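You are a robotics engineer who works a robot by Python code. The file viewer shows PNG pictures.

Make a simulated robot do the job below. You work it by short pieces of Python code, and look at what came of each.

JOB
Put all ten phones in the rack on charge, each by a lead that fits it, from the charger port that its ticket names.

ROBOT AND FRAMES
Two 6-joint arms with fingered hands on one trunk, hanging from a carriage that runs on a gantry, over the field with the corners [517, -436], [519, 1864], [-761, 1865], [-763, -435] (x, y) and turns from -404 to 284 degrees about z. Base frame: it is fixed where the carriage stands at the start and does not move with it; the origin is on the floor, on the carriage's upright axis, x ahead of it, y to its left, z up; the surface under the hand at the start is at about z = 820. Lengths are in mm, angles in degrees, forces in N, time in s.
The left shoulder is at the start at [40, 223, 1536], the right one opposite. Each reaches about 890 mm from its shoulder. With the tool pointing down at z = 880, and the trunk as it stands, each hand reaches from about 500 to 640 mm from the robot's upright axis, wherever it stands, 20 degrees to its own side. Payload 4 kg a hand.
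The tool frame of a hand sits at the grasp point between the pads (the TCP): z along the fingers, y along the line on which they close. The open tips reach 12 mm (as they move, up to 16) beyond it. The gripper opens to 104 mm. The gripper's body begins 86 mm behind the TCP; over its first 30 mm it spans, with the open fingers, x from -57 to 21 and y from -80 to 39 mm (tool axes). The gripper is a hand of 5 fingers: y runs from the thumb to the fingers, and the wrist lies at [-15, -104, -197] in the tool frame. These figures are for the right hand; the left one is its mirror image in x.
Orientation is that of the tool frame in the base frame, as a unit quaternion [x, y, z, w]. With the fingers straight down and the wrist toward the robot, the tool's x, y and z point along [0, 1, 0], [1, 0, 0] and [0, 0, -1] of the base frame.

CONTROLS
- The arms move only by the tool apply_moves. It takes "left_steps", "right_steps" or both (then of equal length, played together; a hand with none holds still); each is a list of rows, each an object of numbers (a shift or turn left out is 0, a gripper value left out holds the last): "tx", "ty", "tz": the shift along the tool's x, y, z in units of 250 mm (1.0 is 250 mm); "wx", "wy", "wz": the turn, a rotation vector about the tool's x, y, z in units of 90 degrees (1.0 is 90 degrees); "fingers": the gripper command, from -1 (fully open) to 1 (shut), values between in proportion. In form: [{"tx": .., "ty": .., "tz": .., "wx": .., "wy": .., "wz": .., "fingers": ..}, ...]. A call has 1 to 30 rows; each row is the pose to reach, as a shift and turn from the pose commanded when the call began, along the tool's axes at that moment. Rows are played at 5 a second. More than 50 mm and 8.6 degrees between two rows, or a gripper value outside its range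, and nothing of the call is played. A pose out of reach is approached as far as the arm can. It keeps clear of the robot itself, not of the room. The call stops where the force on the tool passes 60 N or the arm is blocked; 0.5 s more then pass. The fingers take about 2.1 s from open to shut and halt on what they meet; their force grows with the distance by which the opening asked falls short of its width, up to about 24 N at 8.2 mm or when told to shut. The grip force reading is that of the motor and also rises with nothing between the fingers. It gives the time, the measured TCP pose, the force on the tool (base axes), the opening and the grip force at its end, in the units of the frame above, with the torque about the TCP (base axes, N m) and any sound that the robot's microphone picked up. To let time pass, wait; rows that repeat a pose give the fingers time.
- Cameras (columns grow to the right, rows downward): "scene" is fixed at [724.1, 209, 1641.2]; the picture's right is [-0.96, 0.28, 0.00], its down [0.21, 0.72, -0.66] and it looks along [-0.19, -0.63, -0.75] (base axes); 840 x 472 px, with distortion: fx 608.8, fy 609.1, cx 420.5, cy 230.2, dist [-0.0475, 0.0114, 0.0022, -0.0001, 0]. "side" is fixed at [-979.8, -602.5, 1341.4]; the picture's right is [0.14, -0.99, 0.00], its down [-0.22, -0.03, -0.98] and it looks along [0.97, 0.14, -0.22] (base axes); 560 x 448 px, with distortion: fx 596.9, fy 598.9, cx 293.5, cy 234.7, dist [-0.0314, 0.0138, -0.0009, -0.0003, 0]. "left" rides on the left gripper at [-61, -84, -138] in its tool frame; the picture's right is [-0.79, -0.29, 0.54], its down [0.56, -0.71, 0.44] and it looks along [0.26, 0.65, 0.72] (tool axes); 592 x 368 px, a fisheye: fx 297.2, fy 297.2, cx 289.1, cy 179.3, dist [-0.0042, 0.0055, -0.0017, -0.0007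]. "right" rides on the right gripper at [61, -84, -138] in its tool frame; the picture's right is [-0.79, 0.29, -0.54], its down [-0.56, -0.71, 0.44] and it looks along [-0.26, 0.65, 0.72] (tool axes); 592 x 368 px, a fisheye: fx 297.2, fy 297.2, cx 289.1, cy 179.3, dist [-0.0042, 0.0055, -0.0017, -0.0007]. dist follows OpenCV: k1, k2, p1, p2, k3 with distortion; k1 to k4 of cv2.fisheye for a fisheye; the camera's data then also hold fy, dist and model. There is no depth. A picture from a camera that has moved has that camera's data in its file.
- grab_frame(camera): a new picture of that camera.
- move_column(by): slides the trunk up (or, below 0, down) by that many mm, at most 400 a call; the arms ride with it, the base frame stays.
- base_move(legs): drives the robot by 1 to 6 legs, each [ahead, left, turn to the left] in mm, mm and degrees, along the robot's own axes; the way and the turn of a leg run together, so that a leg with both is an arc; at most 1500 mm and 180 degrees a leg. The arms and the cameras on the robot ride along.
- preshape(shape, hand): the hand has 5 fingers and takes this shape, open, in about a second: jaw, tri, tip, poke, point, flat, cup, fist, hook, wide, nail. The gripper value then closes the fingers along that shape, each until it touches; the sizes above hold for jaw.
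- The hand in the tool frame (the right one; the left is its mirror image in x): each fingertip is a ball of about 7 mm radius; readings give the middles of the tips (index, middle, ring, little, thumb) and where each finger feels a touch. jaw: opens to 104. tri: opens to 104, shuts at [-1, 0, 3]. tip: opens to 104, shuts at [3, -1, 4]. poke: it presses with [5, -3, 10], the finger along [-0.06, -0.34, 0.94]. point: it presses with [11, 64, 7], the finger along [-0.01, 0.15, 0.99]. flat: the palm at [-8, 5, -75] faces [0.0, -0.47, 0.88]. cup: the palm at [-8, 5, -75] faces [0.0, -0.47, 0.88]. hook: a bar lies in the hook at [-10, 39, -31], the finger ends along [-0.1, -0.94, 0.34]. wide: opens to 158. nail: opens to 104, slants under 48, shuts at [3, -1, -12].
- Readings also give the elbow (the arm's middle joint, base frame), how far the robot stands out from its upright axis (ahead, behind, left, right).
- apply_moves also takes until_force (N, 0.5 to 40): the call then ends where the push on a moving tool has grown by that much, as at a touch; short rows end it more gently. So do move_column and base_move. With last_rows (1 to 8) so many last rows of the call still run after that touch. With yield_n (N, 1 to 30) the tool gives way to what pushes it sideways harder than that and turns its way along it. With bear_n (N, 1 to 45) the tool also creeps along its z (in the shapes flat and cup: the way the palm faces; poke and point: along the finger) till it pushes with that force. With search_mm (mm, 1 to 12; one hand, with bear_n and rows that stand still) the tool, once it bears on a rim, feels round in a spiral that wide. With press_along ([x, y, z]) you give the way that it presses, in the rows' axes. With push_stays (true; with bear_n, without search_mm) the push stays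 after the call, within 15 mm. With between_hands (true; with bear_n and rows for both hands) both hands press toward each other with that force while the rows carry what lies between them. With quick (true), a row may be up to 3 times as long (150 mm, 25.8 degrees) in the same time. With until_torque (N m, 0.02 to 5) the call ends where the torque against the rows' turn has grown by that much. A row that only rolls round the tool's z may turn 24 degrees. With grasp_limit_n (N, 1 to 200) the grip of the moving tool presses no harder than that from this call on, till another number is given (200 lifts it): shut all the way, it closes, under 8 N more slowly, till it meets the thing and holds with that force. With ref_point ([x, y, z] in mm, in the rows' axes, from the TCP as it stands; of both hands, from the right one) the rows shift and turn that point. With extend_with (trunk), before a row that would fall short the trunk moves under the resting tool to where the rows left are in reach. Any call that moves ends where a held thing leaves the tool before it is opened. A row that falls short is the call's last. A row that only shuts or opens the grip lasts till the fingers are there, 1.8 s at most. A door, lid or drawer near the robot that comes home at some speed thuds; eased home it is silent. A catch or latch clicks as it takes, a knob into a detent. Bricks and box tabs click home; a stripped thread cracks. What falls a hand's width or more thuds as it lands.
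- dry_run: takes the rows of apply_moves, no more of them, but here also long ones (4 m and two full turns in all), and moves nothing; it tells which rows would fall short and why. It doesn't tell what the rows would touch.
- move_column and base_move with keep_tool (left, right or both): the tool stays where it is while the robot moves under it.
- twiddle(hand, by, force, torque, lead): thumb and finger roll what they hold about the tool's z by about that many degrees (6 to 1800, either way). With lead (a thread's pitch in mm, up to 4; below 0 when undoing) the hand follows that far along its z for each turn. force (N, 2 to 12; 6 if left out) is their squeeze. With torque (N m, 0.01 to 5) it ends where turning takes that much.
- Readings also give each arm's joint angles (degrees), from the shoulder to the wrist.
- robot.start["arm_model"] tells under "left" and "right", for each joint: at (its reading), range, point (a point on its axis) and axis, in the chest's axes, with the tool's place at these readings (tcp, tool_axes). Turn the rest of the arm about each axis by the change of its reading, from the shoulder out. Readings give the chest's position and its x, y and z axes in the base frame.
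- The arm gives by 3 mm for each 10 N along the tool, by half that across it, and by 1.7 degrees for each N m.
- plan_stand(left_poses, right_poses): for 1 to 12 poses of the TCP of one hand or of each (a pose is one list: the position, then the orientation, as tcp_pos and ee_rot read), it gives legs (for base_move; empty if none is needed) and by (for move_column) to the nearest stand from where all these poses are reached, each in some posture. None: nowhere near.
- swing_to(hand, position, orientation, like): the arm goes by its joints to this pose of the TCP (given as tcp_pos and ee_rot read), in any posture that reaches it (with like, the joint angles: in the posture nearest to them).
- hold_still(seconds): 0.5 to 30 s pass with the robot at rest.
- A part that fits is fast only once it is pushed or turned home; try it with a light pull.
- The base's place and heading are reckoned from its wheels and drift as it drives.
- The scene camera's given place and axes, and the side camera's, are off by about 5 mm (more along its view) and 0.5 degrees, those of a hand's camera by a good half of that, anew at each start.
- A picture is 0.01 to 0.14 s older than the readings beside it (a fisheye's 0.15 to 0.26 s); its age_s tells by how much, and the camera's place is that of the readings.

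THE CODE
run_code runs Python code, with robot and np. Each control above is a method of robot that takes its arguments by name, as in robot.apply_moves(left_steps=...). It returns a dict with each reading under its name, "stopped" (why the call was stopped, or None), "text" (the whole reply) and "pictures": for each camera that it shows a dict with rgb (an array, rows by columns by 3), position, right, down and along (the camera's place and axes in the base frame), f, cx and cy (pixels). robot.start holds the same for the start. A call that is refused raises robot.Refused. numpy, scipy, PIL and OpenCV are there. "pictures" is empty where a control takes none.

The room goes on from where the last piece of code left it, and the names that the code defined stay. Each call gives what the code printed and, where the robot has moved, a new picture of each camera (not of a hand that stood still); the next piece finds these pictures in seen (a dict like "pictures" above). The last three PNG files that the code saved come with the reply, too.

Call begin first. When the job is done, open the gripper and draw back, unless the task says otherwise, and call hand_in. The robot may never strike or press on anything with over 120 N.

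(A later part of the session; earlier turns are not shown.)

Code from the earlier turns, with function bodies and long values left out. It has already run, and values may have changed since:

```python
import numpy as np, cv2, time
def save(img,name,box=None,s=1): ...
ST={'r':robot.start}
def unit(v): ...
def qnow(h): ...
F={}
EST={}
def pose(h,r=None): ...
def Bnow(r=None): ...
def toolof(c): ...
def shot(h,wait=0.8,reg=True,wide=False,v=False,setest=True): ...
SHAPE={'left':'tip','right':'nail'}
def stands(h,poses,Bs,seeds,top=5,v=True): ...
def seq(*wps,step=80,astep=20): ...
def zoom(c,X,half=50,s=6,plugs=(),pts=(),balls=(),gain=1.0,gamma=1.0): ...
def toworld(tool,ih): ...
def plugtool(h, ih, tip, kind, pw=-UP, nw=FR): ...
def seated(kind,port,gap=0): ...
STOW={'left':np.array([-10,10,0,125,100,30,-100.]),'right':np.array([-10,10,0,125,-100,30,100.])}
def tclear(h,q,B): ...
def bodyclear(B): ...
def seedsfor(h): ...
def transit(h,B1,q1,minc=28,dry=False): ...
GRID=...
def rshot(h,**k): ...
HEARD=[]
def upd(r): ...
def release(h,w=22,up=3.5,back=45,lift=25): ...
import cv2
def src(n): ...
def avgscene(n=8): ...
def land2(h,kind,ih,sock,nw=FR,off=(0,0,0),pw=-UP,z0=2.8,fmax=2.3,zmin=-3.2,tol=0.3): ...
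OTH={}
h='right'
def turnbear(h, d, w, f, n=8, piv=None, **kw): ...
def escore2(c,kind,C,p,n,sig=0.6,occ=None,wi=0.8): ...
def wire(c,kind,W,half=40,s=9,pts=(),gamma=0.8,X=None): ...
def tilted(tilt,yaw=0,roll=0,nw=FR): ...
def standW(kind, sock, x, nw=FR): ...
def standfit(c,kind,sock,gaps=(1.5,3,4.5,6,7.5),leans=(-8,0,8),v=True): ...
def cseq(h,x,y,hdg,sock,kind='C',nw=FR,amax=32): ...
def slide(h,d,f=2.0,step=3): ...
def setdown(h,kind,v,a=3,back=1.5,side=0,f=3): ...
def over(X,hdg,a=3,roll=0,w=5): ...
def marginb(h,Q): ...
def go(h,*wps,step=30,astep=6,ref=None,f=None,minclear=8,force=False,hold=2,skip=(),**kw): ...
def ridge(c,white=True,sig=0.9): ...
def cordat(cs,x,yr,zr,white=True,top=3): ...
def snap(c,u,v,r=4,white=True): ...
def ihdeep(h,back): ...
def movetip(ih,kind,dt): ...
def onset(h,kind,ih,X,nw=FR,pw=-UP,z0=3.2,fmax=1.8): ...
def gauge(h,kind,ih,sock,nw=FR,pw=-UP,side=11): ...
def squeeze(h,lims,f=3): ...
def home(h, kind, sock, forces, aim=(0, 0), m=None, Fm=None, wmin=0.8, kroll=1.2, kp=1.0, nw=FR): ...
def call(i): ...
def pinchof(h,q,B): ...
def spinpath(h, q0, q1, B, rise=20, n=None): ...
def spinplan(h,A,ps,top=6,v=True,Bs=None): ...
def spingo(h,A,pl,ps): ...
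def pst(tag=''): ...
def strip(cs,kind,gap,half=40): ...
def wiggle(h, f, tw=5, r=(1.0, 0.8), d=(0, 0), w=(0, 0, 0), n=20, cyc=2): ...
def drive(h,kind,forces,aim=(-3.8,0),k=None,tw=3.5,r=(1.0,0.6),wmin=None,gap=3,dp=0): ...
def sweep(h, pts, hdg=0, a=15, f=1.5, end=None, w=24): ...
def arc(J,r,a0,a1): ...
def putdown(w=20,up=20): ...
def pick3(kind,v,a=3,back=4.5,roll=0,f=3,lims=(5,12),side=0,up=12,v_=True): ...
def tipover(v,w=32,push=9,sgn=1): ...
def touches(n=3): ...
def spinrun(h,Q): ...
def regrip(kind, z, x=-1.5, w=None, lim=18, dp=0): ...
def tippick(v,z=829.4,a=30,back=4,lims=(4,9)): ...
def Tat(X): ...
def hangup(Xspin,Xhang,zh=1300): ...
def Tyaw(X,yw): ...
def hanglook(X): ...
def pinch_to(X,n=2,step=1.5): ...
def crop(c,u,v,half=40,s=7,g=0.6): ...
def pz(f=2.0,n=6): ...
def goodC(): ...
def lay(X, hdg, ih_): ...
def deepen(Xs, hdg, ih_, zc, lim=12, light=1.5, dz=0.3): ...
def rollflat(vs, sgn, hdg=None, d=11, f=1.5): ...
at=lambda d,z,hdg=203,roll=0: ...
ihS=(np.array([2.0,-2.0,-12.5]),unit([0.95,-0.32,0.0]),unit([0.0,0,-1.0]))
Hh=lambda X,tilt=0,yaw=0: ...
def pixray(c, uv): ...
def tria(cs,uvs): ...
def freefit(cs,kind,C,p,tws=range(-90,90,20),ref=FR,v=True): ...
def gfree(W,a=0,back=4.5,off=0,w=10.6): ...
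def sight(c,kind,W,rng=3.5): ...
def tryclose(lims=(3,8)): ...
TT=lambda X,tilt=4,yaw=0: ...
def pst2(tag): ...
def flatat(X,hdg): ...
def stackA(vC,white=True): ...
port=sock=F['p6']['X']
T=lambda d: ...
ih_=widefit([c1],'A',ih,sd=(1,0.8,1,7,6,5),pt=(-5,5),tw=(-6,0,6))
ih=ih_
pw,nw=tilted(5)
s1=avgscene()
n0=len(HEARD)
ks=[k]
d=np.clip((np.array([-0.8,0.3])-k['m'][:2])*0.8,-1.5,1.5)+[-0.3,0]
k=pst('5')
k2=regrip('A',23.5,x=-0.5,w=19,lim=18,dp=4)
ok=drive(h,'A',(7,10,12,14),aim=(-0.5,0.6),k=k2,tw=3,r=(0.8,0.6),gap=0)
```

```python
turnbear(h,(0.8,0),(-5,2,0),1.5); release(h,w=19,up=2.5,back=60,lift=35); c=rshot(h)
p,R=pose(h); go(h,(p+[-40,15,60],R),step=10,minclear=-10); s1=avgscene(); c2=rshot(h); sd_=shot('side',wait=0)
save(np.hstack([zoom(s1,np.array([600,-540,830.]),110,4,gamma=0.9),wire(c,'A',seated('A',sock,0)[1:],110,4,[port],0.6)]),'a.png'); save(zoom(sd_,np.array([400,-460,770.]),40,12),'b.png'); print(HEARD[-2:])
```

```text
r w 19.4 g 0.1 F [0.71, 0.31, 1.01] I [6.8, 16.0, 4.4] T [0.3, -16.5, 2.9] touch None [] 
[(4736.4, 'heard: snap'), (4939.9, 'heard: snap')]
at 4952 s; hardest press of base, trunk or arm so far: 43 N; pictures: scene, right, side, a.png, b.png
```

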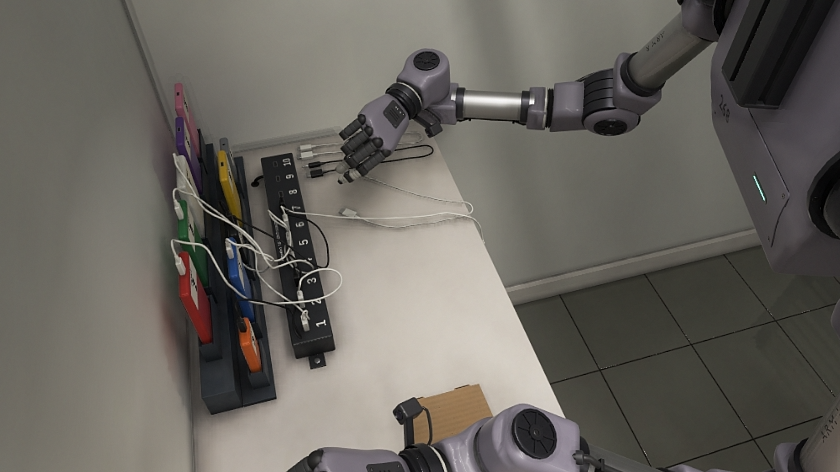

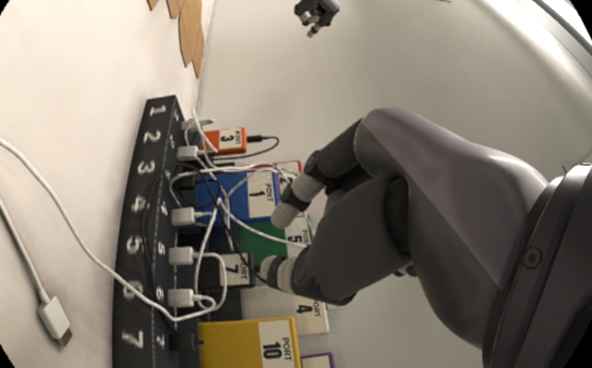

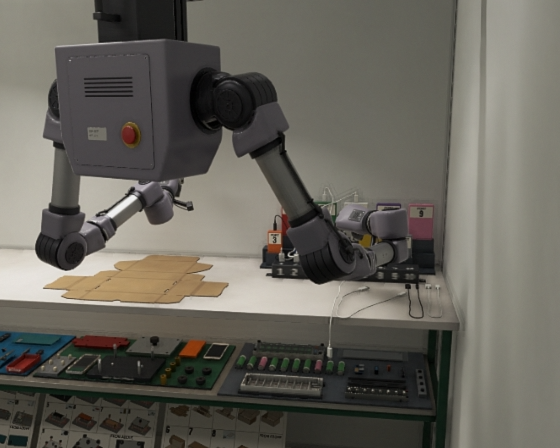

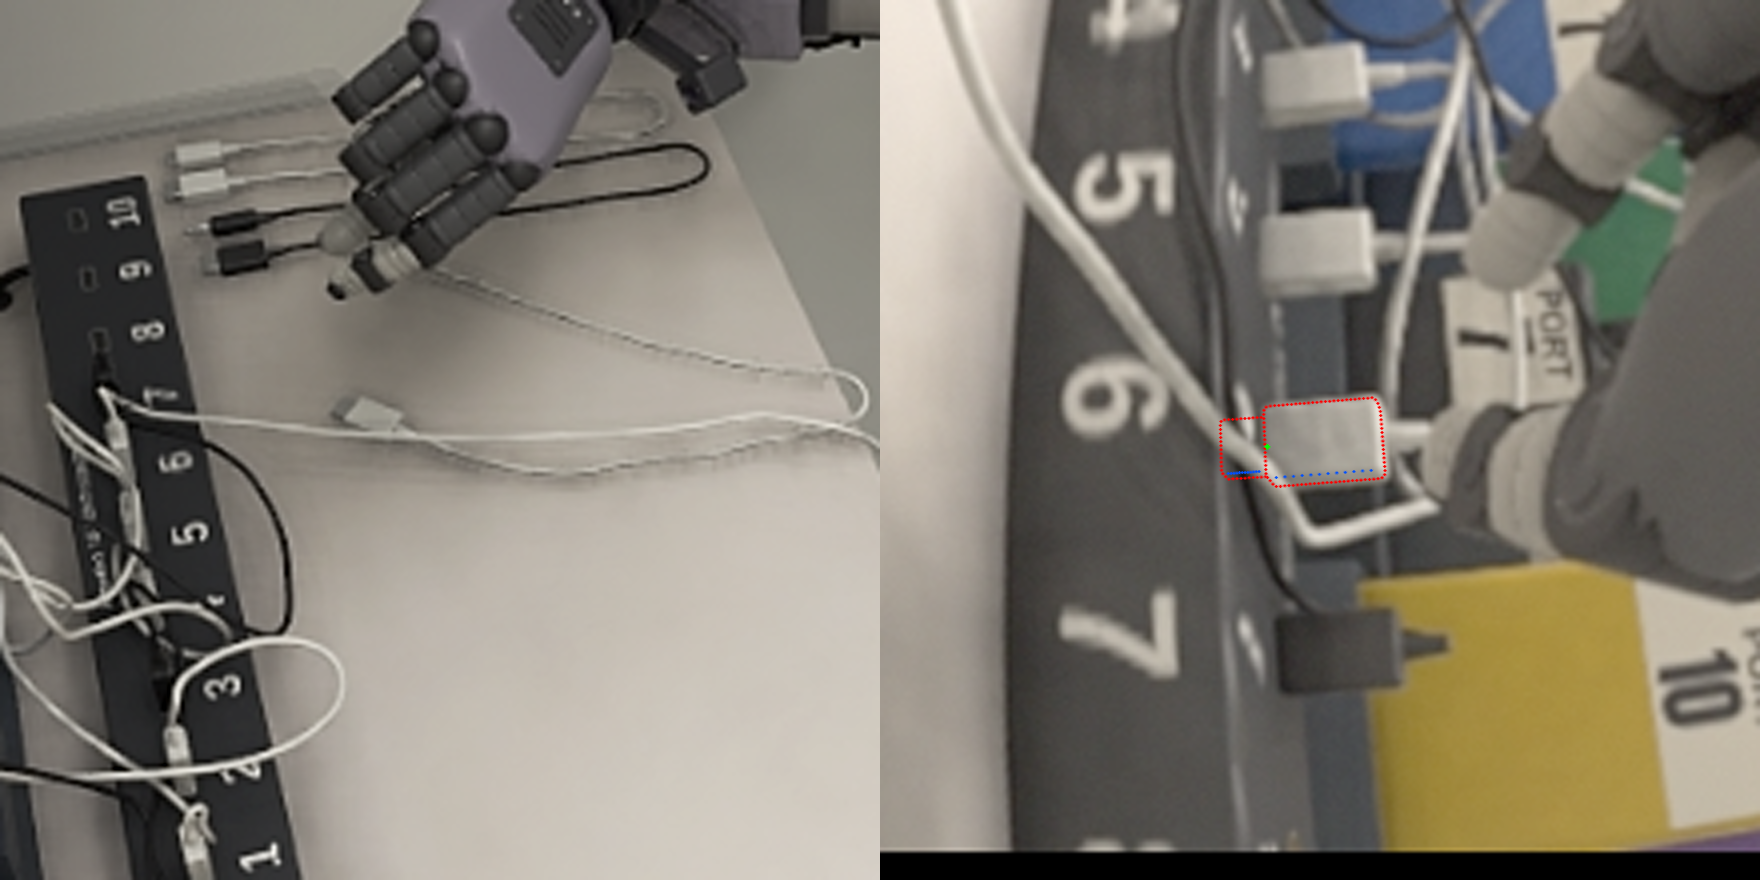

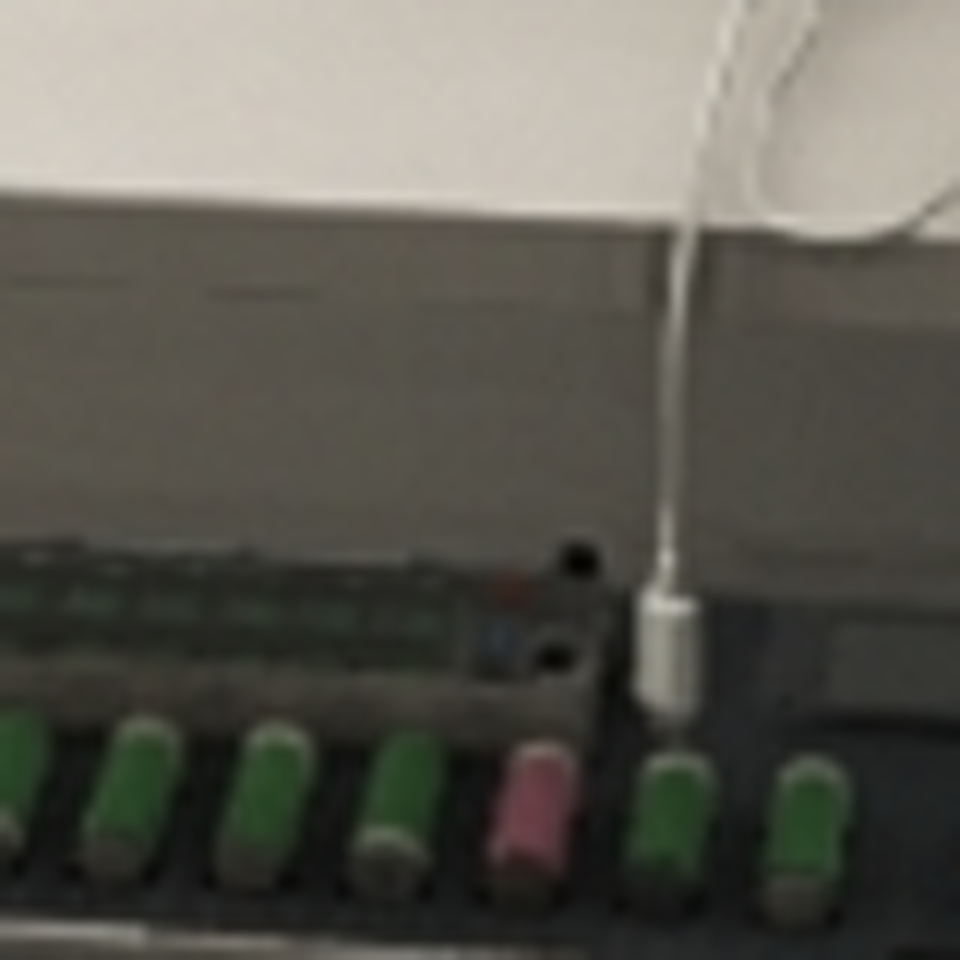

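```python
import datetime
for n in ['pose','mpose','Bnow','go','rel','bear','shiftbear','turnbear','path','check','seq','jgo','transit','choose','ready','reseat','travel','goto_base','stands','seedsfor','setother','other']:
    try: print(src(n)); print()
    except Exception as e: print(n,'ERR',e)
```

```text
':rows},bear_n=f,press_along=dn(h),**kw)); EST[h]=None; return r


#233 def turnbear(h,d,w,f,n=8,piv=None,**kw):
    # shift by d and turn by w (base axes, degrees) about the pinch, while bearing down with f
    p,R=pose(h); t_=np.array(ST['r'][h+'_fingertips']); o=(t_[0]+t_[4])/2 if piv is None else R.T@(piv-p); rows=[]
    for k in range(n):
        s_=min(1,(k+1)/(n/2)); t=R.T@np.array([d[0],d[1],0.])*s_/250; w_=R.T@np.array(w,float)*s_/90
        rows.append(dict(tx=float(t[0]),ty=float(t[1]),tz=float(t[2]),wx=float(w_[0]),wy=float(w_[1]),wz=float(w_[2])))
    r=upd(robot.apply_moves(**{h+'_steps':rows},bear_n=f,press_along=dn(h),ref_point=[float(x) for x in o],**kw)); EST[h]=None; return r


#9 def path(h,*wps,step=30,astep=6,ref=None,start=None):
    p,R=pose(h) if start is None else start; out=[]
    for w in wps:
        p1=np.array(w[0],float); R1=R if w[1] is None else w[1]
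        out+=interp(p,R,p1,R1,step,astep,ref); p,R=p1,R1
    return out


#9 def check(h,poses,q=None,B=None,v=True,skip=()):
    q=qnow(h) if q is None else q; B=Bnow() if B is None else B; mm=1e9; cl=(1e9,); bad=None; jump=0
    for i,(p,R) in enumerate(poses):
        Q,E=ikb(h,p,R,B,q,30); jump=max(jump,np.abs(Q[0]-q).max()); q=Q[0]
        if E[0]>1.5 and bad is None: bad=(i,round(E[0]))
        mm=min(mm,marginb(h,Q)[0]); c=clearance(h,p,R,q,B,skip)
        if c[0]<cl[0]: cl=c+(i,)
    o=dict(n=len(poses),bad=bad,margin=round(mm),jump=round(jump),clear=cl,q=np.round(q))
    if v: print(o)
    return o


#19 def seq(*wps,step=80,astep=20):
    out=[wps[0]]
    for a_,b_ in zip(wps[:-1],wps[1:]): out+=interp(a_[0],a_[1],b_[0],b_[1],step,astep)
    return out


#71 def jgo(h,q1,**k):
    q1=np.array(q1,float); q0=qnow(h); EST[h]=None
    if q0[5]*q1[5]<0 or abs(q0[5])<14:
        sg=np.sign(q1[5]); d=q1[5]-q0[5]; sa=np.clip((-sg*20-q0[5])/d,0,1); sb=np.clip((sg*20-q0[5])/d,0,1)
        if sa>0.03: jrows(h,q0+(q1-q0)*sa)
        qb=q0+(q1-q0)*sb; cl=jline(h,qnow(h),qb,Bnow())
        if cl<25: raise RuntimeError('swing too close %s'%cl)
        swing(h,*armspheres(h,qb,Bnow()),qb)
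        if sb>0.99: return
    jrows(h,q1)


#71 def transit(h,B1,q1,minc=28,dry=False):
    B0=Bnow(); B1=np.array(B1,float); q0=qnow(h); q1=np.array(q1,float); oh=other(h); qo=qnow(oh); same=np.abs(B1-B0).max()<6
    def both(hh,q,B): return np.array([clearance(hh,*armspheres(hh,q,B),q,B)[0],tclear(hh,q,B)])
    def jl(a,b,B): return np.min([both(h,a+(b-a)*s,B) for s in np.linspace(0,1,14)[1:]],0)
    cap=np.minimum(np.minimum(both(h,q0,B0),both(h,q1,B1)),[80,60]); w0,w1,wm=q0[4:],q1[4:],(q0[4:]+q1[4:])/2
    up=lambda q,d,e:np.array([q[0]+e,q[1],0,min(q[3]+d,136),*q[4:]])
    cands=[[q0],[q1]]+[[up(q,d,e)] for q in (q0,q1,(q0+q1)/2) for d,e in ((25,5),(25,-20),(45,-30))]
    for arm in ([-30,15,0,120],[-45,20,0,125],[-10,10,0,125],[-45,45,0,110]): cands+=[[np.array([*arm,*w0]),np.array([*arm,*w1])]]
    best=None
    for i,ms in enumerate(cands):
        if any(abs(m[5])<20 for m in ms) and i>1: continue
        a=jl(q0,ms[0],B0) if i else np.array([999.,999]); b=jl(ms[-1],q1,B1) if i!=1 else np.array([999.,999])
        if len(ms)>1: a=np.minimum(a,jl(ms[0],ms[1],B0))
        for tf in ((True,) if same else (True,False)):
            L=[] if same else bpath(B0,B1,tf)
            c=np.min([a,b]+[np.minimum(np.minimum(both(h,ms[-1],B),both(oh,qo,B)),bodyclear(B)) for B in L[1:]],0)
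            s=np.minimum(c,cap).sum()-(0 if i<2 else 3*len(ms))
            if best is None or s>best[0]: best=(s,c,i,ms,tf)
    s,c,i,ms,tf=best; print('transit via',i,'clear',np.round(c),'cap',np.round(cap))
    if c[0]<min(minc,cap[0]-4) or c[1]<min(5,cap[1]-10): raise RuntimeError('transit too close')
    if dry: return
    if i:
        for m in ms: jgo(h,m)
    if not same: goto_base(B1[0],B1[1],B1[3],B1[2],tf)
    if i!=1: jgo(h,q1)
    EST[h]=None


#71 def choose(h,poses,keep=14,v=True,Bs=None):
    q0=qnow(h); pen=lambda o:(0 if o[5][5]*q0[5]>0 else 6)
    cur=stands(h,poses,Bnow()[None],np.vstack([q0[None],seedsfor(h)]),v=False); cur.sort(key=lambda o:-(min(o[0],25)-pen(o)))
    if cur and cur[0][0]>=keep: o=cur[0]
    else:
        out=stands(h,poses,GRID[h] if Bs is None else Bs,seedsfor(h),v=False); B0=Bnow()
        out.sort(key=lambda o:-(min(o[0],30)-pen(o)/2-np.linalg.norm(o[1][:3]-B0[:3])/150-abs(o[1][3]-B0[3])/20)); o=None
        for cand in out[:300]:
            if bodyclear(cand[1])>40 and tclear(other(h),STOW[other(h)],cand[1])>50: o=cand; break
        if o is None: raise RuntimeError('no stand (%d raw)'%len(out))
    if v: print('stand',round(o[0]),o[1],'margin',round(o[2]),'clear',round(o[3]),'q5',round(o[4]),np.round(o[5][JI]).astype(int),np.round(o[6][JI]).astype(int))
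    return o[1],o[5]


#68 def ready(h,poses,**k):
    B,q=choose(h,poses,**k); moved=np.abs(B-Bnow()).max()>=6; transit(h,B,q); go(h,poses[0]); c=shot(h,wide=moved,v=moved)
    if moved and c['n']>=5: setdrift([c])
    return c


#139 def reseat(h,poses,keep=12,v=True,need=10):
    q0=qnow(h); ps=[pose(h)]+list(poses); cur=stands(h,ps[1:],Bnow()[None],[q0],v=False)
    if cur and cur[0][0]>=keep and Bnow()[0]<208 and np.abs(cur[0][5]-q0).max()<45: print('stay',round(cur[0][0])); return
    out=[o for o in stands(h,ps,GRID[h],[q0],v=False) if o[0]>=need]; B0=Bnow(); out.sort(key=lambda o:-(min(o[0],28)-np.linalg.norm(o[1][:3]-B0[:3])/80-abs(o[1][3]-B0[3])/10))
    for o in out[:60]:
        res=[(track(h,o[1],tf),tf) for tf in ((False,) if B0[0]>206 else (True,False))]; (m,q),tf=max(res,key=lambda r:r[0][0])
        if m>=min(8,marginb(h,q0[None])[0]-1) and np.abs(q-o[5]).max()<5:
            print('reseat',round(o[0]),o[1],'way',round(m),np.round(o[5][JI]).astype(int),np.round(o[6][JI]).astype(int))
            goto_base(o[1][0],o[1][1],o[1][3],o[1][2],tf,keep_tool=h); return
    raise RuntimeError('no stand to slide to (%d)'%len(out))


#157 def travel(h,*wps,dry=False,**kw):
    steps,q,B=plan(h,seq(pose(h),*wps,step=60,astep=15),qnow(h),Bnow())
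    if not dry: run(h,steps,**kw)
    return steps


#147 def goto_base(x,y,yaw,z=None,turn_first=True,**kw):
    assert x<=203
    for k in range(2):
        r=_gb(x,y,yaw,z,turn_first,**kw); e=Bnow()-[x,y,z if z is not None else Bnow()[2],yaw]
        if np.abs(e[:3]).max()<=12 and abs(e[3])<2: return r
        if r.get('stopped') or np.abs(e).max()>60: break
    if np.abs(e).max()>15: raise RuntimeError('base off %s %s %s'%(e,r.get('stopped'),rest(r)))
    return r


#19 def stands(h,poses,Bs,seeds,top=5,v=True):
    out=[]
    for s in seeds:
        idx=np.arange(len(Bs)); Q=np.repeat(np.array(s,float)[None],len(Bs),0); M=np.full(len(Bs),99.); C=np.full(len(Bs),999.); S5=np.full(len(Bs),99.); Q0=None
        for i,(p,R) in enumerate(poses):
            Qn,E=ikb(h,p,R,Bs[idx],Q,25 if i==0 else 10); ok=E<1.5
            if i>0: ok&=np.abs(Qn-Q).max(1)<60
            else: Q0=Qn.copy()
            M=np.minimum(M,marginb(h,Qn)); C=np.minimum(C,armclear(h,Qn,Bs[idx])); S5=np.minimum(S5,np.abs(Qn[:,5]))
            idx,Q,M,C,S5,Q0=idx[ok],Qn[ok],M[ok],C[ok],S5[ok],Q0[ok]
            if len(idx)==0: break
        for k in range(len(idx)): out.append((min(M[k],C[k]/2,S5[k]*1.5),Bs[idx[k]],M[k],C[k],S5[k],Q0[k],Q[k]))
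    out.sort(key=lambda o:-o[0])
    if v:
        for o in out[:top]: print(round(o[0]),o[1],'margin',round(o[2]),'clear',round(o[3]),'q5',round(o[4]),np.round(o[5][JI]).astype(int),np.round(o[6][JI]).astype(int))
    return out


#68 def seedsfor(h):
    S_=np.array([[0,20,0,70,a,b,c] for a,b,c in ((120,60,-30),(-50,-60,130),(-30,40,0),(-90,65,105),(90,-55,-100),(0,-50,20),(130,60,-130))],float)
    if h=='left': S_=np.array([[0,20,0,70,a,b,c] for a,b,c in ((120,60,-30),(-50,-60,130),(-30,40,0),(-90,65,105),(90,-55,-100),(0,-50,20),(130,60,-130),(-50,-60,-130),(130,70,30))],float)
    return S_


#204 def setother(h,on=True):
    o=other(h); OTH[h]=spheres(o,*pose(o),qnow(o),Bnow()) if on else None


#68 def other(h): return 'left' if h=='right' else 'right'
at 4952 s; hardest press of base, trunk or arm so far: 43 N; pictures: none, as the robot has not moved
```

```python
for n in ['pose','mpose','go','rel','bear','shiftbear','Hh','gfree','tryclose','freefit','sight','tria','hd']:
    try: print(src(n)); print()
    except Exception as e: print(n,'ERR',e)
```

```text
#19 def pose(h,r=None):
    if r is None and EST.get(h) is not None: return EST[h][0].copy(),EST[h][1].copy()
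    return mpose(h,r)


#19 def mpose(h,r=None):
    p,R=rawpose(h,r); return DR['R']@p+DR['t'],DR['R']@R


#295 def go(h,*wps,step=30,astep=6,ref=None,f=None,minclear=8,force=False,hold=2,skip=(),**kw):
    ps=path(h,*wps,step=step,astep=astep,ref=ref); o=check(h,ps,v=False,skip=skip)
    c0=clearance(h,*pose(h),qnow(h),Bnow(),skip)[0]
    if not force and (o['bad'] or o['clear'][0]<min(minclear,c0-0.5) or o['jump']>45): raise RuntimeError('path refused %s'%o)
    ps=ps+[ps[-1]]*hold
    r=play(h,ps,f,**kw); p,R=mpose(h)
    e=np.linalg.norm(p-ps[-1][0]); ea=np.linalg.norm(logR(R.T@ps[-1][1])); short=[l for l in r['text'].split('\n') if 'out of reach' in l]
    if short or (not r['stopped'] and (e>15 or ea>4)): EST[h]=None; raise RuntimeError('fell short by %.1f %.1f %s'%(e,ea,short))
    return r


#195 def rel(h,d,n=3,**kw):
    R=pose(h)[1]; t=R.T@np.array(d,float)/250
    rows=[dict(tx=float(t[0]*s),ty=float(t[1]*s),tz=float(t[2]*s)) for s in list(np.linspace(0,1,n+1)[1:])+[1,1]]
    r=upd(robot.apply_moves(**{h+'_steps':rows},**kw)); EST[h]=None; return r


#106 def bear(h,f,rows=6,**kw):
    r=upd(robot.apply_moves(**{h+'_steps':[{}]*rows},bear_n=f,press_along=dn(h),**kw)); EST[h]=None; return r


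#124 def shiftbear(h,d,f,n=8,**kw):
    R=pose(h)[1]; rows=[]
    for k in range(n):
        t=R.T@np.array([d[0],d[1],0.])*min(1,(k+1)/(n/2))/250; rows.append(dict(tx=float(t[0]),ty=float(t[1]),tz=float(t[2])))
    r=upd(robot.apply_moves(**{h+'_steps':rows},bear_n=f,press_along=dn(h),**kw)); EST[h]=None; return r


None

#468 def gfree(W,a=0,back=4.5,off=0,w=10.6): 
    g=gpose2(h,W[0]-back*W[1],W[1],W[2],a,w); return g[0]-off*g[1][:,2],g[1]


#476 def tryclose(lims=(3,8)):
    for l_ in lims: upd(robot.apply_moves(**{h+'_steps':[{'fingers':1.0}]*6},grasp_limit_n=l_)); EST[h]=None
    c4=avgshot(h); t=touches(); print(*t); return c4,t


#467 def freefit(cs,kind,C,p,tws=range(-90,90,20),ref=FR,v=True):
    p=unit(p); n=unit(ref-p*(p@ref)); W0=(np.array(C,float),p,n); occs=[fingerocc(c,c['hand'],c.get('ft',ST['r'][c['hand']+'_fingertips'])) for c in cs]
    f=lambda x,sig:-np.mean([escore2(c,kind,*pertp(W0,x,W0[0]),sig,o) for c,o in zip(cs,occs)]); out=[]
    for t in tws:
        x=np.array([0,0,0,t,0,0.]); st=np.array([1,1,1,8,4,4.])
        for sig in (1.2,0.6):
            s_=minimize(f,x,args=(sig,),method='Nelder-Mead',options=dict(initial_simplex=np.vstack([x,x+np.diag(st)]),xatol=0.05,fatol=1e-5,maxfev=250)); x=s_.x; st=st*0.5
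        out.append((s_.fun,x))
    out.sort(key=lambda t:t[0])
    if v: print([(round(-float(a),3),np.round(x,1).tolist()) for a,x in out[:4]])
    return pertp(W0,out[0][1],W0[0])


#474 def sight(c,kind,W,rng=3.5):
    d=unit(W[0]-c['position']); e1=unit(np.cross(d,UP)); e2=np.cross(d,e1); occ=fingerocc(c,c['hand'],c['ft'])
    f=lambda x,sig:-escore2(c,kind,W[0]+x[0]*e1+x[1]*e2,W[1],W[2],sig,occ)
    x=min([np.array([a,b]) for a in np.arange(-rng,rng+.1,0.5) for b in np.arange(-rng,rng+.1,0.5)],key=lambda x:f(x,0.8)); s_=minimize(f,x,args=(0.6,),method='Nelder-Mead',options=dict(initial_simplex=np.vstack([x,x+0.3*np.eye(2)]),xatol=0.02))
    X=W[0]+s_.x[0]*e1+s_.x[1]*e2; return proj(c,X),-s_.fun,s_.x


#467 def tria(cs,uvs):
    A=np.zeros((3,3)); b=np.zeros(3)
    for c,uv in zip(cs,uvs): d=pixray(c,np.array(uv,float)); P=np.eye(3)-np.outer(d,d); A+=P; b+=P@c['position']
    X=np.linalg.solve(A,b); return X,[np.round(proj(c,X)-uv,1).tolist() for c,uv in zip(cs,uvs)]


#19 def hd(a): return np.array([np.cos(np.radians(a)),np.sin(np.radians(a)),0])
at 4952 s; hardest press of base, trunk or arm so far: 43 N; pictures: none, as the robot has not moved
```

```python
for n in ['widefit','pertp','toworld','plugtool','tipof','land2','onset','tilted','hover','over']:
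    try: print(src(n)); print()
    except Exception as e: print(n,'ERR',e)
```

```text
#270 def widefit(cs,kind,ih0,sd=(1.5,0.8,1.2,14,14,7),wt=0.0012,tw=(-10,0,10),pt=(-18,-9,0,9),top=3,v=True):
    h=cs[0]['hand']; tp=ST['r'][h+'_fingertips']; occ=fingerocc(cs[0],h,tp); cts=[toolcam(c) for c in cs]; sd=np.array(sd,float)
    m=(np.array(tp[0])+np.array(tp[4]))/2; o=ih0[0]+ih0[1]*((m-ih0[0])@ih0[1])
    for c in cts: grads(c,1.2); grads(c,0.9); grads(c,0.6)
    def f(x,sig): return -np.mean([escore2(c,kind,*pertp(ih0,x,o),sig,occ) for c in cts])+wt*np.sum((x/sd)**2)
    out=[]
    for p_ in pt:
        x=min([np.array([a,b,0,t,p_,r_],float) for a in (-1.5,0,1.5) for b in (-1,0,1) for t in tw for r_ in (-6,0,6)],key=lambda x:f(x,1.2)); st=np.array([.8,.6,.8,5,4,3.])
        for sig in (0.9,0.6):
            s_=minimize(f,x,args=(sig,),method='Nelder-Mead',options=dict(initial_simplex=np.vstack([x,x+np.diag(st)]),xatol=0.04,fatol=1e-5,maxfev=300)); x=s_.x; st=st*0.6
        out.append((s_.fun,x))
    out.sort(key=lambda t:t[0])
    if v: print(' wide',[(round(float(-a),3),np.round(x,1).tolist()) for a,x in out])
    return pertp(ih0,out[0][1],o)


#268 def pertp(ih,x,o):
    C,p,n=ih; s_=np.cross(n,p); M=np.stack([p,s_,n],1); R=rv(M@x[3:6]); return o+R@(C-o)+M@x[:3],R@p,R@n


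#35 def toworld(tool,ih): p,R=tool; return p+R@ih[0],R@ih[1],R@ih[2]


#39 def plugtool(h,ih,tip,kind,pw=-UP,nw=FR):
    # tool pose that puts the held plug's tip end at tip, axis pw, face nw
    C,p,n=ih; M=np.stack([p,np.cross(n,p),n],1); pw=unit(pw); nw=unit(nw-pw*(pw@nw)); W_=np.stack([pw,np.cross(nw,pw),nw],1); R=W_@M.T
    return np.array(tip,float)-R@(C+p*(PL[kind]['L']/2+PL[kind]['l'])),R


#39 def tipof(tool,ih,kind): C,p,n=toworld(tool,ih); return C+p*(PL[kind]['L']/2+PL[kind]['l'])


#196 def land2(h,kind,ih,sock,nw=FR,off=(0,0,0),pw=-UP,z0=2.8,fmax=2.3,zmin=-3.2,tol=0.3):
    c,e,es=align3(h,kind,ih,sock+np.array(off,float)+[0,0,z0],nw,pw,tol); F0=meanF(h); z=e[2]+z0; log=[]; tot=0
    for i in range(7):
        by=-(z+0.2) if i==0 else -0.9; col(h,by); tot+=by; c=rshot(h,wait=0.7); e=tipof(toolof(c),ih,kind)-sock; Fm=meanF(h)-F0; z=e[2]; log.append((np.round(e,1).tolist(),np.round(Fm,1).tolist()))
        if Fm[2]>fmax or z<zmin: break
    d=z+(Fm[2]-2.5)/1.4; print(' land',np.round(off,1)[:2],len(es),log,'d',round(d,1)); return c,e,d,tot


#307 def onset(h,kind,ih,X,nw=FR,pw=-UP,z0=3.2,fmax=1.8):
    c,e,es=align3(h,kind,ih,X+[0,0,z0],nw,pw,0.9); upd(robot.hold_still(seconds=1.5)); F0=meanF(h); z=e[2]+z0; log=[]; tot=0
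    for i in range(10):
        by=-0.8; col(h,by); tot+=by; c=rshot(h,wait=1.0); e=tipof(toolof(c),ih,kind)-X; Fz=(meanF(h)-F0)[2]; log.append((round(float(e[2]),2),round(float(Fz),2)))
        if Fz>fmax or e[2]<-3.5: break
    pts=[(z_,f_) for z_,f_ in log if f_>0.55]; z=np.mean([z_+0.42*f_ for z_,f_ in pts]) if pts else None
    print(' onset',log,'->',None if z is None else round(z,2)); col(h,-tot); return z,c


#271 def tilted(tilt,yaw=0,roll=0,nw=FR):
    R=rv([0,0,yaw])@rv(np.cross(nw,UP)*tilt)@rv(-nw*roll); return R@(-UP),R@nw


#68 def hover(h,x,y,hdg,a=22,w=15.4,dz=90):
    g=gpose(h,(x,y,828.3),hd(hdg),UP,a,w); return (g[0]-25*hd(hdg)+[0,0,dz],g[1]),g


#292 def over(X,hdg,a=3,roll=0,w=5):
    g=gpose2(h,X,hd(hdg),UP,a,w); Q=rv(hd(hdg)*roll*(1 if h=='right' else -1)); X=np.array(X,float); return X+Q@(g[0]-X),Q@g[1]
at 4952 s; hardest press of base, trunk or arm so far: 43 N; pictures: none, as the robot has not moved
```

```python
for n in ['fingers','fw','shape','tinfo','touches','meanF','pst','pst2','squeeze','wiggle','drive','regrip','release','seated','shot','setdrift']:
    try: print(src(n)); print()
    except Exception as e: print(n,'ERR',e)
```

```text
#4 def fingers(h,f,n=1,**kw):
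    return upd(robot.apply_moves(**{h+'_steps':[{'fingers':float(f)}]*n},**kw))


#20 def fw(w): return 1-w/52.


#26 def shape(h,s,w):
    upd(robot.preshape(shape=s,hand=h)); SHAPE[h]=s; return fingers(h,fw(w),2)


#25 def tinfo(h,r=None):
    r=r or ST['r']; t=r[h+'_fingertips']
    snd=[l for l in r['text'].split('\n') if any(w in l for w in ('sound','heard','click','thud','sank','felt','search','first touch'))]
    print(h[0],'w',r[h+'_grip_width'],'g',r[h+'_grip_force'],'F',r.get(h+'_mean force',r[h+'_contact_force']),'I',t[0],'T',t[4],'touch',r.get(h+'_touch'),snd,r['stopped'] or '')


#372 def touches(n=3):
    T_=[];I_=[];W_=[];P_=[]
    for i in range(n):
        r=upd(robot.hold_still(seconds=0.5)); t=r.get(h+'_touch') or [None]*5; W_.append(r[h+'_grip_width']); P_.append(r[h+'_fingertips'])
        if t[0] is not None: I_.append(t[0])
        if t[4] is not None: T_.append(t[4])
    P_=np.mean(P_,0); return (np.round(np.mean(I_,0),1) if I_ else None),(np.round(np.mean(T_,0),1) if T_ else None),round(float(np.mean(W_)),1),np.round(P_[[0,4]],1).tolist()


#87 def meanF(h):
    r=ST['r']; return np.array(r.get(h+'_mean force',r[h+'_contact_force']),float)


#340 def pst(tag=''):
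    upd(robot.hold_still(seconds=0.7)); Fm=meanF(h); c=rshot(h,wait=0); t=np.array(c['tips'])-sock; m=t.mean(0); d=(t[0]-t[1])*(1 if h=='right' else -1)
    yw,rl=np.degrees(np.arctan2(d[0],d[1])),np.degrees(np.arctan2(d[2],d[1])); pit=np.degrees(np.arcsin(-pose(h)[1][2,2]))
    print(tag,'pinch',np.round(m,1),'F',np.round(Fm,1),'yaw %.1f roll %.1f pitch %.0f'%(yw,rl,pit),'w',ST['r'][h+'_grip_width'],'n',c['n']); c.update(m=m,Fm=Fm,yw=yw,rl=rl,pit=pit); return c


#487 def pst2(tag):
    k=pst(tag); p_,R_=mpose(h); t_=np.array(ST['r'][h+'_fingertips']); m=p_+R_@((t_[0]+t_[4])/2)-sock; print('    kin',np.round(m,1),[o[0] for o in observe(k,2,0.8)]); return k


#309 def squeeze(h,lims,f=3):
    for lim in lims:
        upd(robot.apply_moves(**{h+'_steps':[{'fingers':1.0}]*6},grasp_limit_n=lim,bear_n=f,press_along=dn(h))); EST[h]=None


#341 def wiggle(h,f,tw=5,r=(1.0,0.8),d=(0,0),w=(0,0,0),n=20,cyc=2):
    # bear down while twisting about the plug and circling a little; ends at the shift d and turn w
    p,R=pose(h); t_=np.array(ST['r'][h+'_fingertips']); o=(t_[0]+t_[4])/2+R.T@np.array([3.,0,0]); rows=[]
    for k in range(1,n+4):
        s_=min(1,k/n); a=2*np.pi*cyc*s_; env=min(1,4*s_,4*(1-s_)); s2=min(1,3*s_)
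        t=R.T@np.array([d[0]*s2+env*r[0]*np.cos(a*1.5),d[1]*s2+env*r[1]*np.sin(a*1.5),0.])/250; w_=R.T@(np.array(w,float)*s2+[0,0,tw*np.sin(a)])/90
        rows.append(dict(tx=float(t[0]),ty=float(t[1]),tz=float(t[2]),wx=float(w_[0]),wy=float(w_[1]),wz=float(w_[2])))
    r=upd(robot.apply_moves(**{h+'_steps':rows},bear_n=f,press_along=dn(h),ref_point=[float(x) for x in o])); EST[h]=None; return r


#342 def drive(h,kind,forces,aim=(-3.8,0),k=None,tw=3.5,r=(1.0,0.6),wmin=None,gap=3,dp=0):
    cs=[]; n0=len(HEARD); k=k or pst('go'); wmin=wmin or {'A':5,'C':1.0,'O':0.5}[kind]
    for f_ in forces:
        d=np.clip((np.array(aim)-k['m'][:2])*0.8,-2,2)+[-0.2*(f_-k['Fm'][2]),0]; rl=np.clip(1.5*np.sign(k['Fm'][1])*max(abs(k['Fm'][1])-0.6,0),-3,3)
        wiggle(h,f_,tw,r,d,(rl,dp,0),n=14,cyc=1.5 if False else 2); k=pst(str(f_)); cs.append(k)
        if len(HEARD)>n0: break
        if ST['r'][h+'_grip_width']<wmin or k['Fm'][2]<f_-4: print(' slipping?'); break
    strip(cs,kind,gap); return len(HEARD)>n0 and 'snap' in HEARD[-1][1]


#384 def regrip(kind,z,x=-1.5,w=None,lim=18,dp=0):
    # the plug stands in its socket: open, move the pinch to (x,0,z) over the socket, shut
    turnbear(h,(1.0,0),(0,0,0),1.2,n=6); W=PL[kind]['W']; upd(robot.apply_moves(**{h+'_steps':[{'fingers':fw(w or W+5)}]*4})); EST[h]=None
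    for i in range(2):
        c=rshot(h); m=np.mean(c['tips'],0); p,R=pose(h); Q=rv([0,dp*(i==0),0]); X=sock+[x,0,z]; go(h,(X+Q@(p-m),Q@R),step=3,astep=3,minclear=-14)
    for l_ in (6,lim): upd(robot.apply_moves(**{h+'_steps':[{'fingers':1.0}]*5},grasp_limit_n=l_)); EST[h]=None
    k=pst('regrip'); print(ST['r'].get(h+'_touch')); return k


#93 def release(h,w=22,up=3.5,back=45,lift=25):
    EST[h]=None; p,R=pose(h); go(h,(p+[0,0,up],R),step=1.5,minclear=-14)
    for k in range(3):
        fingers(h,fw(w),3); t=np.array(ST['r'][h+'_fingertips'])
        if t[0,1]-t[4,1]>w+10.5: break
    else: tinfo(h); raise RuntimeError('fingers did not open')
    tinfo(h); p,R=pose(h); d=unit([R[0,2],R[1,2],0])
    r=go(h,(p-d*22+[0,0,5],R),step=4,minclear=-14,until_force=4)
    if r['stopped']: raise RuntimeError('caught on the way back')
    go(h,(p-d*back+[0,0,lift],R),step=8,minclear=-14)


#47 def seated(kind,port,gap=0): return (kind,port+[0,0,PL[kind]['L']/2+gap],-UP,FR)


#19 def shot(h,wait=0.8,reg=True,wide=False,v=False,setest=True):
    if wait: upd(robot.hold_still(seconds=wait))
    c=dict(robot.grab_frame(camera=h)['pictures'][h])
    if h not in ('left','right'): return corr(c,DL[h]) if h in DL else c
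    c['hand']=h; c['raw']=(c['position'].copy(),camR(c)); c['tp'],c['tR']=rawpose(h)
    c=corr(c,DL[h]); c['cal']=(c['position'].copy(),camR(c)); c=setcam(c,DR['R']@c['position']+DR['t'],DR['R']@camR(c)); c['n']=0
    if reg:
        c,n=register(c,wide,v); c['n']=n
        if n>=5 and setest: EST[h]=toolof(c)
    return c


#19 def setdrift(cs):
    yaw=np.mean([logR(camR(c)@c['cal'][1].T)[2] for c in cs]); DR['R']=Rz(yaw)
    t=np.mean([c['position']-DR['R']@c['cal'][0] for c in cs],0); t[2]=0; DR['t']=t
    print('drift yaw',round(yaw,2),'at work',DR['R']@np.array([740,-500,860.])+t-np.array([740,-500,860.]))
at 4952 s; hardest press of base, trunk or arm so far: 43 N; pictures: none, as the robot has not moved
```

```python
for n in ['gpose','gpose2','tips','Hh','Tat','Tyaw','lay','dn','plan','run','hangup','avgshot','rshot','col','lift','fingerocc','align3']:
    try: print(src(n)); print()
    except Exception as e: print(n,'ERR',e)
import inspect
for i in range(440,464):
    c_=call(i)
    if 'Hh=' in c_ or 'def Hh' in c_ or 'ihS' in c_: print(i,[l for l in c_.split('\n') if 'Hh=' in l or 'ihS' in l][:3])
print(STOW,SHAPE,{k:(GRID['left'][:,i].min(),GRID['left'][:,i].max()) for i,k in enumerate('xyzt')},len(GRID['left']))
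```

```text
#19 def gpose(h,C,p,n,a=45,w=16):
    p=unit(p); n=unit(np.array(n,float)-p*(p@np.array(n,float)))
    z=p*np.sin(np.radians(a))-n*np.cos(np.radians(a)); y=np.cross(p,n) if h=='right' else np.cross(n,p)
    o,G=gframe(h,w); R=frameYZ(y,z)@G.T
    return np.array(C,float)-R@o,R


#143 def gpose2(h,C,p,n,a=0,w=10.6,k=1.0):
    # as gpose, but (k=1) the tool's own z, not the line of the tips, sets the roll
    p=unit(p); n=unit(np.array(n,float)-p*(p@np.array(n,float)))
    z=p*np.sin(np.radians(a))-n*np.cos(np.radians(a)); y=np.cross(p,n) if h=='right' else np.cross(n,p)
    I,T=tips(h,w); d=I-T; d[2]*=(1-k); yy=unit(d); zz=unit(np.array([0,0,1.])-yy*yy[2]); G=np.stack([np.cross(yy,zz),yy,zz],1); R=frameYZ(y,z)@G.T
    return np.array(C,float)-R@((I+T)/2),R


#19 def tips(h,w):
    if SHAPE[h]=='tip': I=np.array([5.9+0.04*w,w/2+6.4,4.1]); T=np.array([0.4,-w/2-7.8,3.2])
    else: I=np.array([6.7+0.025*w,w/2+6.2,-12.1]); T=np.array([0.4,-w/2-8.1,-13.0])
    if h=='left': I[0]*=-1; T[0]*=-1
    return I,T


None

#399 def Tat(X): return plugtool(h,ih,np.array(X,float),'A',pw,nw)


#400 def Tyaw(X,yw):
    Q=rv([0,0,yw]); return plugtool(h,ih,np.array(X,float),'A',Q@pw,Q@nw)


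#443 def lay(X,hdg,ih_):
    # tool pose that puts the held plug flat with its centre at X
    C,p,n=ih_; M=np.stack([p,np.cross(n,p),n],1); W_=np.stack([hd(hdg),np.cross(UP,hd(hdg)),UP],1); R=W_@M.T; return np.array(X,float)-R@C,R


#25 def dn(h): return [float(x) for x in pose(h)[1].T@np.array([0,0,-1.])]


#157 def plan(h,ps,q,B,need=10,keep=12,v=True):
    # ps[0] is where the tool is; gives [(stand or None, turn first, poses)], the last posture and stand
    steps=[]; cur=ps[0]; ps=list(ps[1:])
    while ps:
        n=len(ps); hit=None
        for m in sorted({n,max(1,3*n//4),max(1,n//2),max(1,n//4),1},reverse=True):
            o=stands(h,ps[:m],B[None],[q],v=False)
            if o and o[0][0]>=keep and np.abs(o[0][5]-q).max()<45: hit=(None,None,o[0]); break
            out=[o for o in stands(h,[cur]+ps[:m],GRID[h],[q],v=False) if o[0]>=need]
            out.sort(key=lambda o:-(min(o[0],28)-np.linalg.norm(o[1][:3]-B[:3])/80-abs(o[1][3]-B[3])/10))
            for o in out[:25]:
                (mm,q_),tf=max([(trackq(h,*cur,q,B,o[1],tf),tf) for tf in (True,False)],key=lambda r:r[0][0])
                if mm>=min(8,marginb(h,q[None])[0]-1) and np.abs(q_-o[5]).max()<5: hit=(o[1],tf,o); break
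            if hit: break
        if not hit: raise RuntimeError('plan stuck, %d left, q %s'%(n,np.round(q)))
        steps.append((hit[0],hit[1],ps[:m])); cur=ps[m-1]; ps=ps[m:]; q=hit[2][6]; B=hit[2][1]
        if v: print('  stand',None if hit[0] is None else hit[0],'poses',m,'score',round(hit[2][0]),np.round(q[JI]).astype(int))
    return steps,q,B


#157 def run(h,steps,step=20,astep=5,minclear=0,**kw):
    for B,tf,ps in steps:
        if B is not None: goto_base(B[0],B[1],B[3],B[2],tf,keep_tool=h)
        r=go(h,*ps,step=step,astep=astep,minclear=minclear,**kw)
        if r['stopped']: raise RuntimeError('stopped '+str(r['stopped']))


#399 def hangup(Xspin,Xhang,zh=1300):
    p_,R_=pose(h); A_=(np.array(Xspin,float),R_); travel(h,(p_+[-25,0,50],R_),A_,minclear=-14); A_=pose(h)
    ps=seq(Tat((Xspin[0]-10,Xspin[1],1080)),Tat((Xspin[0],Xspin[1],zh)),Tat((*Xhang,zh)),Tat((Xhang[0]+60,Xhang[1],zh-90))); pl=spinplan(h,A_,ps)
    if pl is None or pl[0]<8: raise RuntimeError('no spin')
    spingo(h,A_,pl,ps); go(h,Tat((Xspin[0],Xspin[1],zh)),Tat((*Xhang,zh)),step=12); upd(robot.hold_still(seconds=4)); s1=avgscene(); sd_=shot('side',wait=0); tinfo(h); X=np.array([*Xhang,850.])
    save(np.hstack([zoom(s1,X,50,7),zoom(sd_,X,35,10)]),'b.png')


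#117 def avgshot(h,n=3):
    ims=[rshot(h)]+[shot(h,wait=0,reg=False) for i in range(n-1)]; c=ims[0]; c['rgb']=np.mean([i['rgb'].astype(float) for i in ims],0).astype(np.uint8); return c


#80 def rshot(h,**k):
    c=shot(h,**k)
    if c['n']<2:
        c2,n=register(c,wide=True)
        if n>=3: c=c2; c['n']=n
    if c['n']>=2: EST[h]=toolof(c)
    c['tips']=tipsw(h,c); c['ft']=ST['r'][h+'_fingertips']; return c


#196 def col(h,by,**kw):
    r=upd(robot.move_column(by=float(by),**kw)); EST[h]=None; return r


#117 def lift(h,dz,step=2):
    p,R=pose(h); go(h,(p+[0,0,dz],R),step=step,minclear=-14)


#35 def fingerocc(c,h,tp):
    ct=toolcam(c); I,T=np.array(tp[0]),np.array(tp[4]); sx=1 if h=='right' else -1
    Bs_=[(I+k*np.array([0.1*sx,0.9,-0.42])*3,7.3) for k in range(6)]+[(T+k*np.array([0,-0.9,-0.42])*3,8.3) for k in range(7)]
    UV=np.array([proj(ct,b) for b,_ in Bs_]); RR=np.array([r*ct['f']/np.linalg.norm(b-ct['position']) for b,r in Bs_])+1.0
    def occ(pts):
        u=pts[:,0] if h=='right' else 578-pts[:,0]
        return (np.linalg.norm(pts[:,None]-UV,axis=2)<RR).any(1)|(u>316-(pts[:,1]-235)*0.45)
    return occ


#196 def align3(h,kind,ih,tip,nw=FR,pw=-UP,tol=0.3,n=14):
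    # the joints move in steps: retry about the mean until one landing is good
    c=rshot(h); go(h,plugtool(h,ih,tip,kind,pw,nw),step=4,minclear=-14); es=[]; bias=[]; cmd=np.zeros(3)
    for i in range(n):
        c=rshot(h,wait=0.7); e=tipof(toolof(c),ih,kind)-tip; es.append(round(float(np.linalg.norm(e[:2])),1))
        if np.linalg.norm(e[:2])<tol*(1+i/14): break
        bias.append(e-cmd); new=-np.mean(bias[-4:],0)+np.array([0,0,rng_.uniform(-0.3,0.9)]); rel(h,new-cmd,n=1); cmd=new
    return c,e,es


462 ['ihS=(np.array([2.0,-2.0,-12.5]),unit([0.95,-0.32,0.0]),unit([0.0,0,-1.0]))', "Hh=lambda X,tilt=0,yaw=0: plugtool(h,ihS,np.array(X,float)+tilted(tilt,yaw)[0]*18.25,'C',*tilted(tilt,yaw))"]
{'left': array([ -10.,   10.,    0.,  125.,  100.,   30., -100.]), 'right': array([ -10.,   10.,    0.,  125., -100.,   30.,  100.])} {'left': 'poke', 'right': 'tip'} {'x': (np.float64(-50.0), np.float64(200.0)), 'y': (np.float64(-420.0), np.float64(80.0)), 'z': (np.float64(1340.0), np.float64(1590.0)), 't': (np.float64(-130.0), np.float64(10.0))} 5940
at 4952 s; hardest press of base, trunk or arm so far: 43 N; pictures: none, as the robot has not moved
```

```python
print(src('clearance')); print(src('tclear')); print(src('bodyclear'))
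print(np.round(qnow('right')),np.round(qnow('left')),Bnow(),OTH)
transit('right',Bnow(),STOW['right'],dry=True)
h='left'; SH0=dict(SHAPE); SHAPE['left']='nail'
ihSL=(np.array([-2.0,-2.0,-12.5]),unit([-0.95,-0.32,0.0]),unit([0.0,0,-1.0]))
def Hh(X,tilt=0,yaw=0):
    i_=ihSL if h=='left' else ihS
    return plugtool(h,i_,np.array(X,float)+tilted(tilt,yaw)[0]*18.25,'C',*tilted(tilt,yaw))
ps=seq(Hh((330,-462,760),10),Hh((355,-462,730),5),Hh((400,-462,724),5))
print(ps[-1]); out=stands(h,ps,GRID[h],seedsfor(h),top=6)
sock=F['s_purple']['X']; ih=(np.array([-8.5,-3.5,-14.0]),unit([-0.94,-0.33,0.05]),unit([-0.05,0,-1.0])); pw,nw=tilted(2); T=lambda d,kind='C':plugtool(h,ih,sock+np.array(d,float),kind,pw,nw)
ps2=seq(T([-220,20,70]),T([-70,0,70]),T([-12,0,40]),T([0,0,0]),T([0,0,-8]),T([-50,0,25])); print('phone'); out2=stands(h,ps2,GRID[h],seedsfor(h),top=6)
SHAPE.update(SH0); h='right'
```

```text
#204 def clearance(h,p,R,q=None,B=None,skip=()):
    best=_clear0(h,p,R,q,B,skip)
    if OTH.get(h) is not None and 'hand' not in skip:
        C,r=spheres(h,p,R,q,B); Co,ro=OTH[h]; d=np.linalg.norm(C[:,None]-Co[None],axis=2)-r[:,None]-ro[None]; i,j=np.unravel_index(d.argmin(),d.shape)
        if d[i,j]<best[0]: best=(round(float(d[i,j]),1),'hand%d'%j,int(i))
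    return best

#68 def tclear(h,q,B):
    p,R=armspheres(h,q,B); C,r=spheres(h,p,R,q,B); d0=clearance(h,p,R,q,B)[0]
    lo=np.array([735,-900,0.]); hi=np.array([1000,-270,1060.]); dd=np.maximum(lo-C,C-hi); d=np.linalg.norm(np.maximum(dd,0),axis=1)+np.minimum(dd.max(1),0)-r
    return min(d0,d.min()+25)

#68 def bodyclear(B):
    P_=np.array([[a,b,0] for a in (-95,95) for b in (-295,295)])@Rz(B[3]).T+B[:3]; return min((P_[:,1]-WALLY).min(),(WALLX-P_[:,0]).min())

[  8.  25.   0.  78. -75.  62.  42.] [ -10.   10.    0.  125.  100.   30. -100.] [ 199.49 -119.33 1337.4   -19.93] {'left': None, 'right': None}
transit via 0 clear [119. 119.] cap [80. 60.]
(array([ 412.67, -463.26,  725.43]), array([[ 0.08,  0.03,  1.  ],
       [ 0.32, -0.95,  0.  ],
       [ 0.94,  0.32, -0.09]]))
27 [ -50. -120. 1340. -120.] margin 27 clear 138 q5 85 [-26   8  58 -89 -86  79] [-18  12  31 -90 -85  95]
27 [ -50. -120. 1340. -120.] margin 27 clear 138 q5 85 [-26   8  58 -89 -86  79] [-18  12  31 -90 -85  95]
27 [ -50. -120. 1340. -120.] margin 27 clear 138 q5 85 [-26   8  58 -89 -86  79] [-18  12  31 -90 -85  95]
27 [ -50. -120. 1340. -110.] margin 27 clear 137 q5 80 [-20   6  56 -99 -80  77] [ -11   12   30 -101  -82   92]
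27 [ -50. -120. 1340. -110.] margin 27 clear 137 q5 80 [-20   6  56 -99 -80  77] [ -11   12   30 -101  -82   92]
27 [ -50. -120. 1340. -110.] margin 27 clear 137 q5 80 [-20   6  56 -99 -80  77] [ -11   12   30 -101  -82   92]
phone
46 [ 150. -120. 1390. -100.] margin 46 clear 92 q5 48 [-10  32  98 -68 -69  25] [-10  48  70 -65 -56  53]
46 [ 150. -120. 1390. -100.] margin 46 clear 92 q5 48 [-10  32  98 -68 -69  25] [-10  48  70 -65 -56  53]
46 [ 150. -120. 1390. -100.] margin 46 clear 92 q5 48 [-10  32  98 -68 -69  25] [-10  48  70 -65 -56  53]
46 [ 150. -120. 1390. -100.] margin 46 clear 92 q5 48 [-10  32  98 -68 -69  25] [-10  48  70 -65 -56  53]
46 [ 150. -120. 1390. -100.] margin 46 clear 92 q5 48 [-10  32  98 -68 -69  25] [-10  48  70 -65 -56  53]
45 [ 150.  -70. 1340. -100.] margin 48 clear 91 q5 44 [  1  31  96 -64 -67  15] [  0  48  68 -62 -52  43]
at 4952 s; hardest press of base, trunk or arm so far: 43 N; pictures: none, as the robot has not moved
```

```python
h='right'; transit('right',Bnow(),STOW['right']); upd(robot.preshape(shape='poke',hand='right')); SHAPE['right']='poke'; EST['right']=None
G0=GRID['left']; okk=np.array([bodyclear(B)>50 and tclear('right',STOW['right'],B)>70 for B in G0]); print(okk.sum(),len(G0)); GRIDL0=G0; GRID['left']=G0[okk]
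for t in (-130,-110,-90,-60,-30):
    g=GRID['left'][(GRID['left'][:,3]==t)&(GRID['left'][:,2]==1340)]; print(t,g[:,1].min(),g[:,0].max())
print(src('_gb')); print(src('bpath')); print([l for l in ST['r']['text'].split('\n') if 'stands out' in l or 'ahead' in l])
sd_=shot('side',wait=0); save(cv2.resize(sd_['rgb'],None,fx=2,fy=2),'a.png')
```

```text
transit via 0 clear [119. 119.] cap [80. 60.]
4608 5940
-130 -420.0 200.0
-110 -320.0 200.0
-90 -270.0 200.0
-60 -220.0 200.0
-30 -320.0 200.0
None
#68 def bpath(B0,B1,tf):
    L=[B0.copy()]; b=B0.copy()
    def add():
        a=L[-1].copy()
        if np.abs(a-b).max()>0.5:
            for s in np.linspace(0,1,8)[1:]: L.append(a+(b-a)*s)
    if B1[2]>B0[2]: b[2]=B1[2]; add()
    if tf: b[3]=B1[3]; add(); b[:2]=B1[:2]; add()
    else: b[:2]=B1[:2]; add(); b[3]=B1[3]; add()
    b[2]=B1[2]; add(); return L

['stands out: [548.0, 94.0, 374.0, 342.0]']
at 4956 s; hardest press of base, trunk or arm so far: 43 N; pictures: scene, right, side, a.png
```

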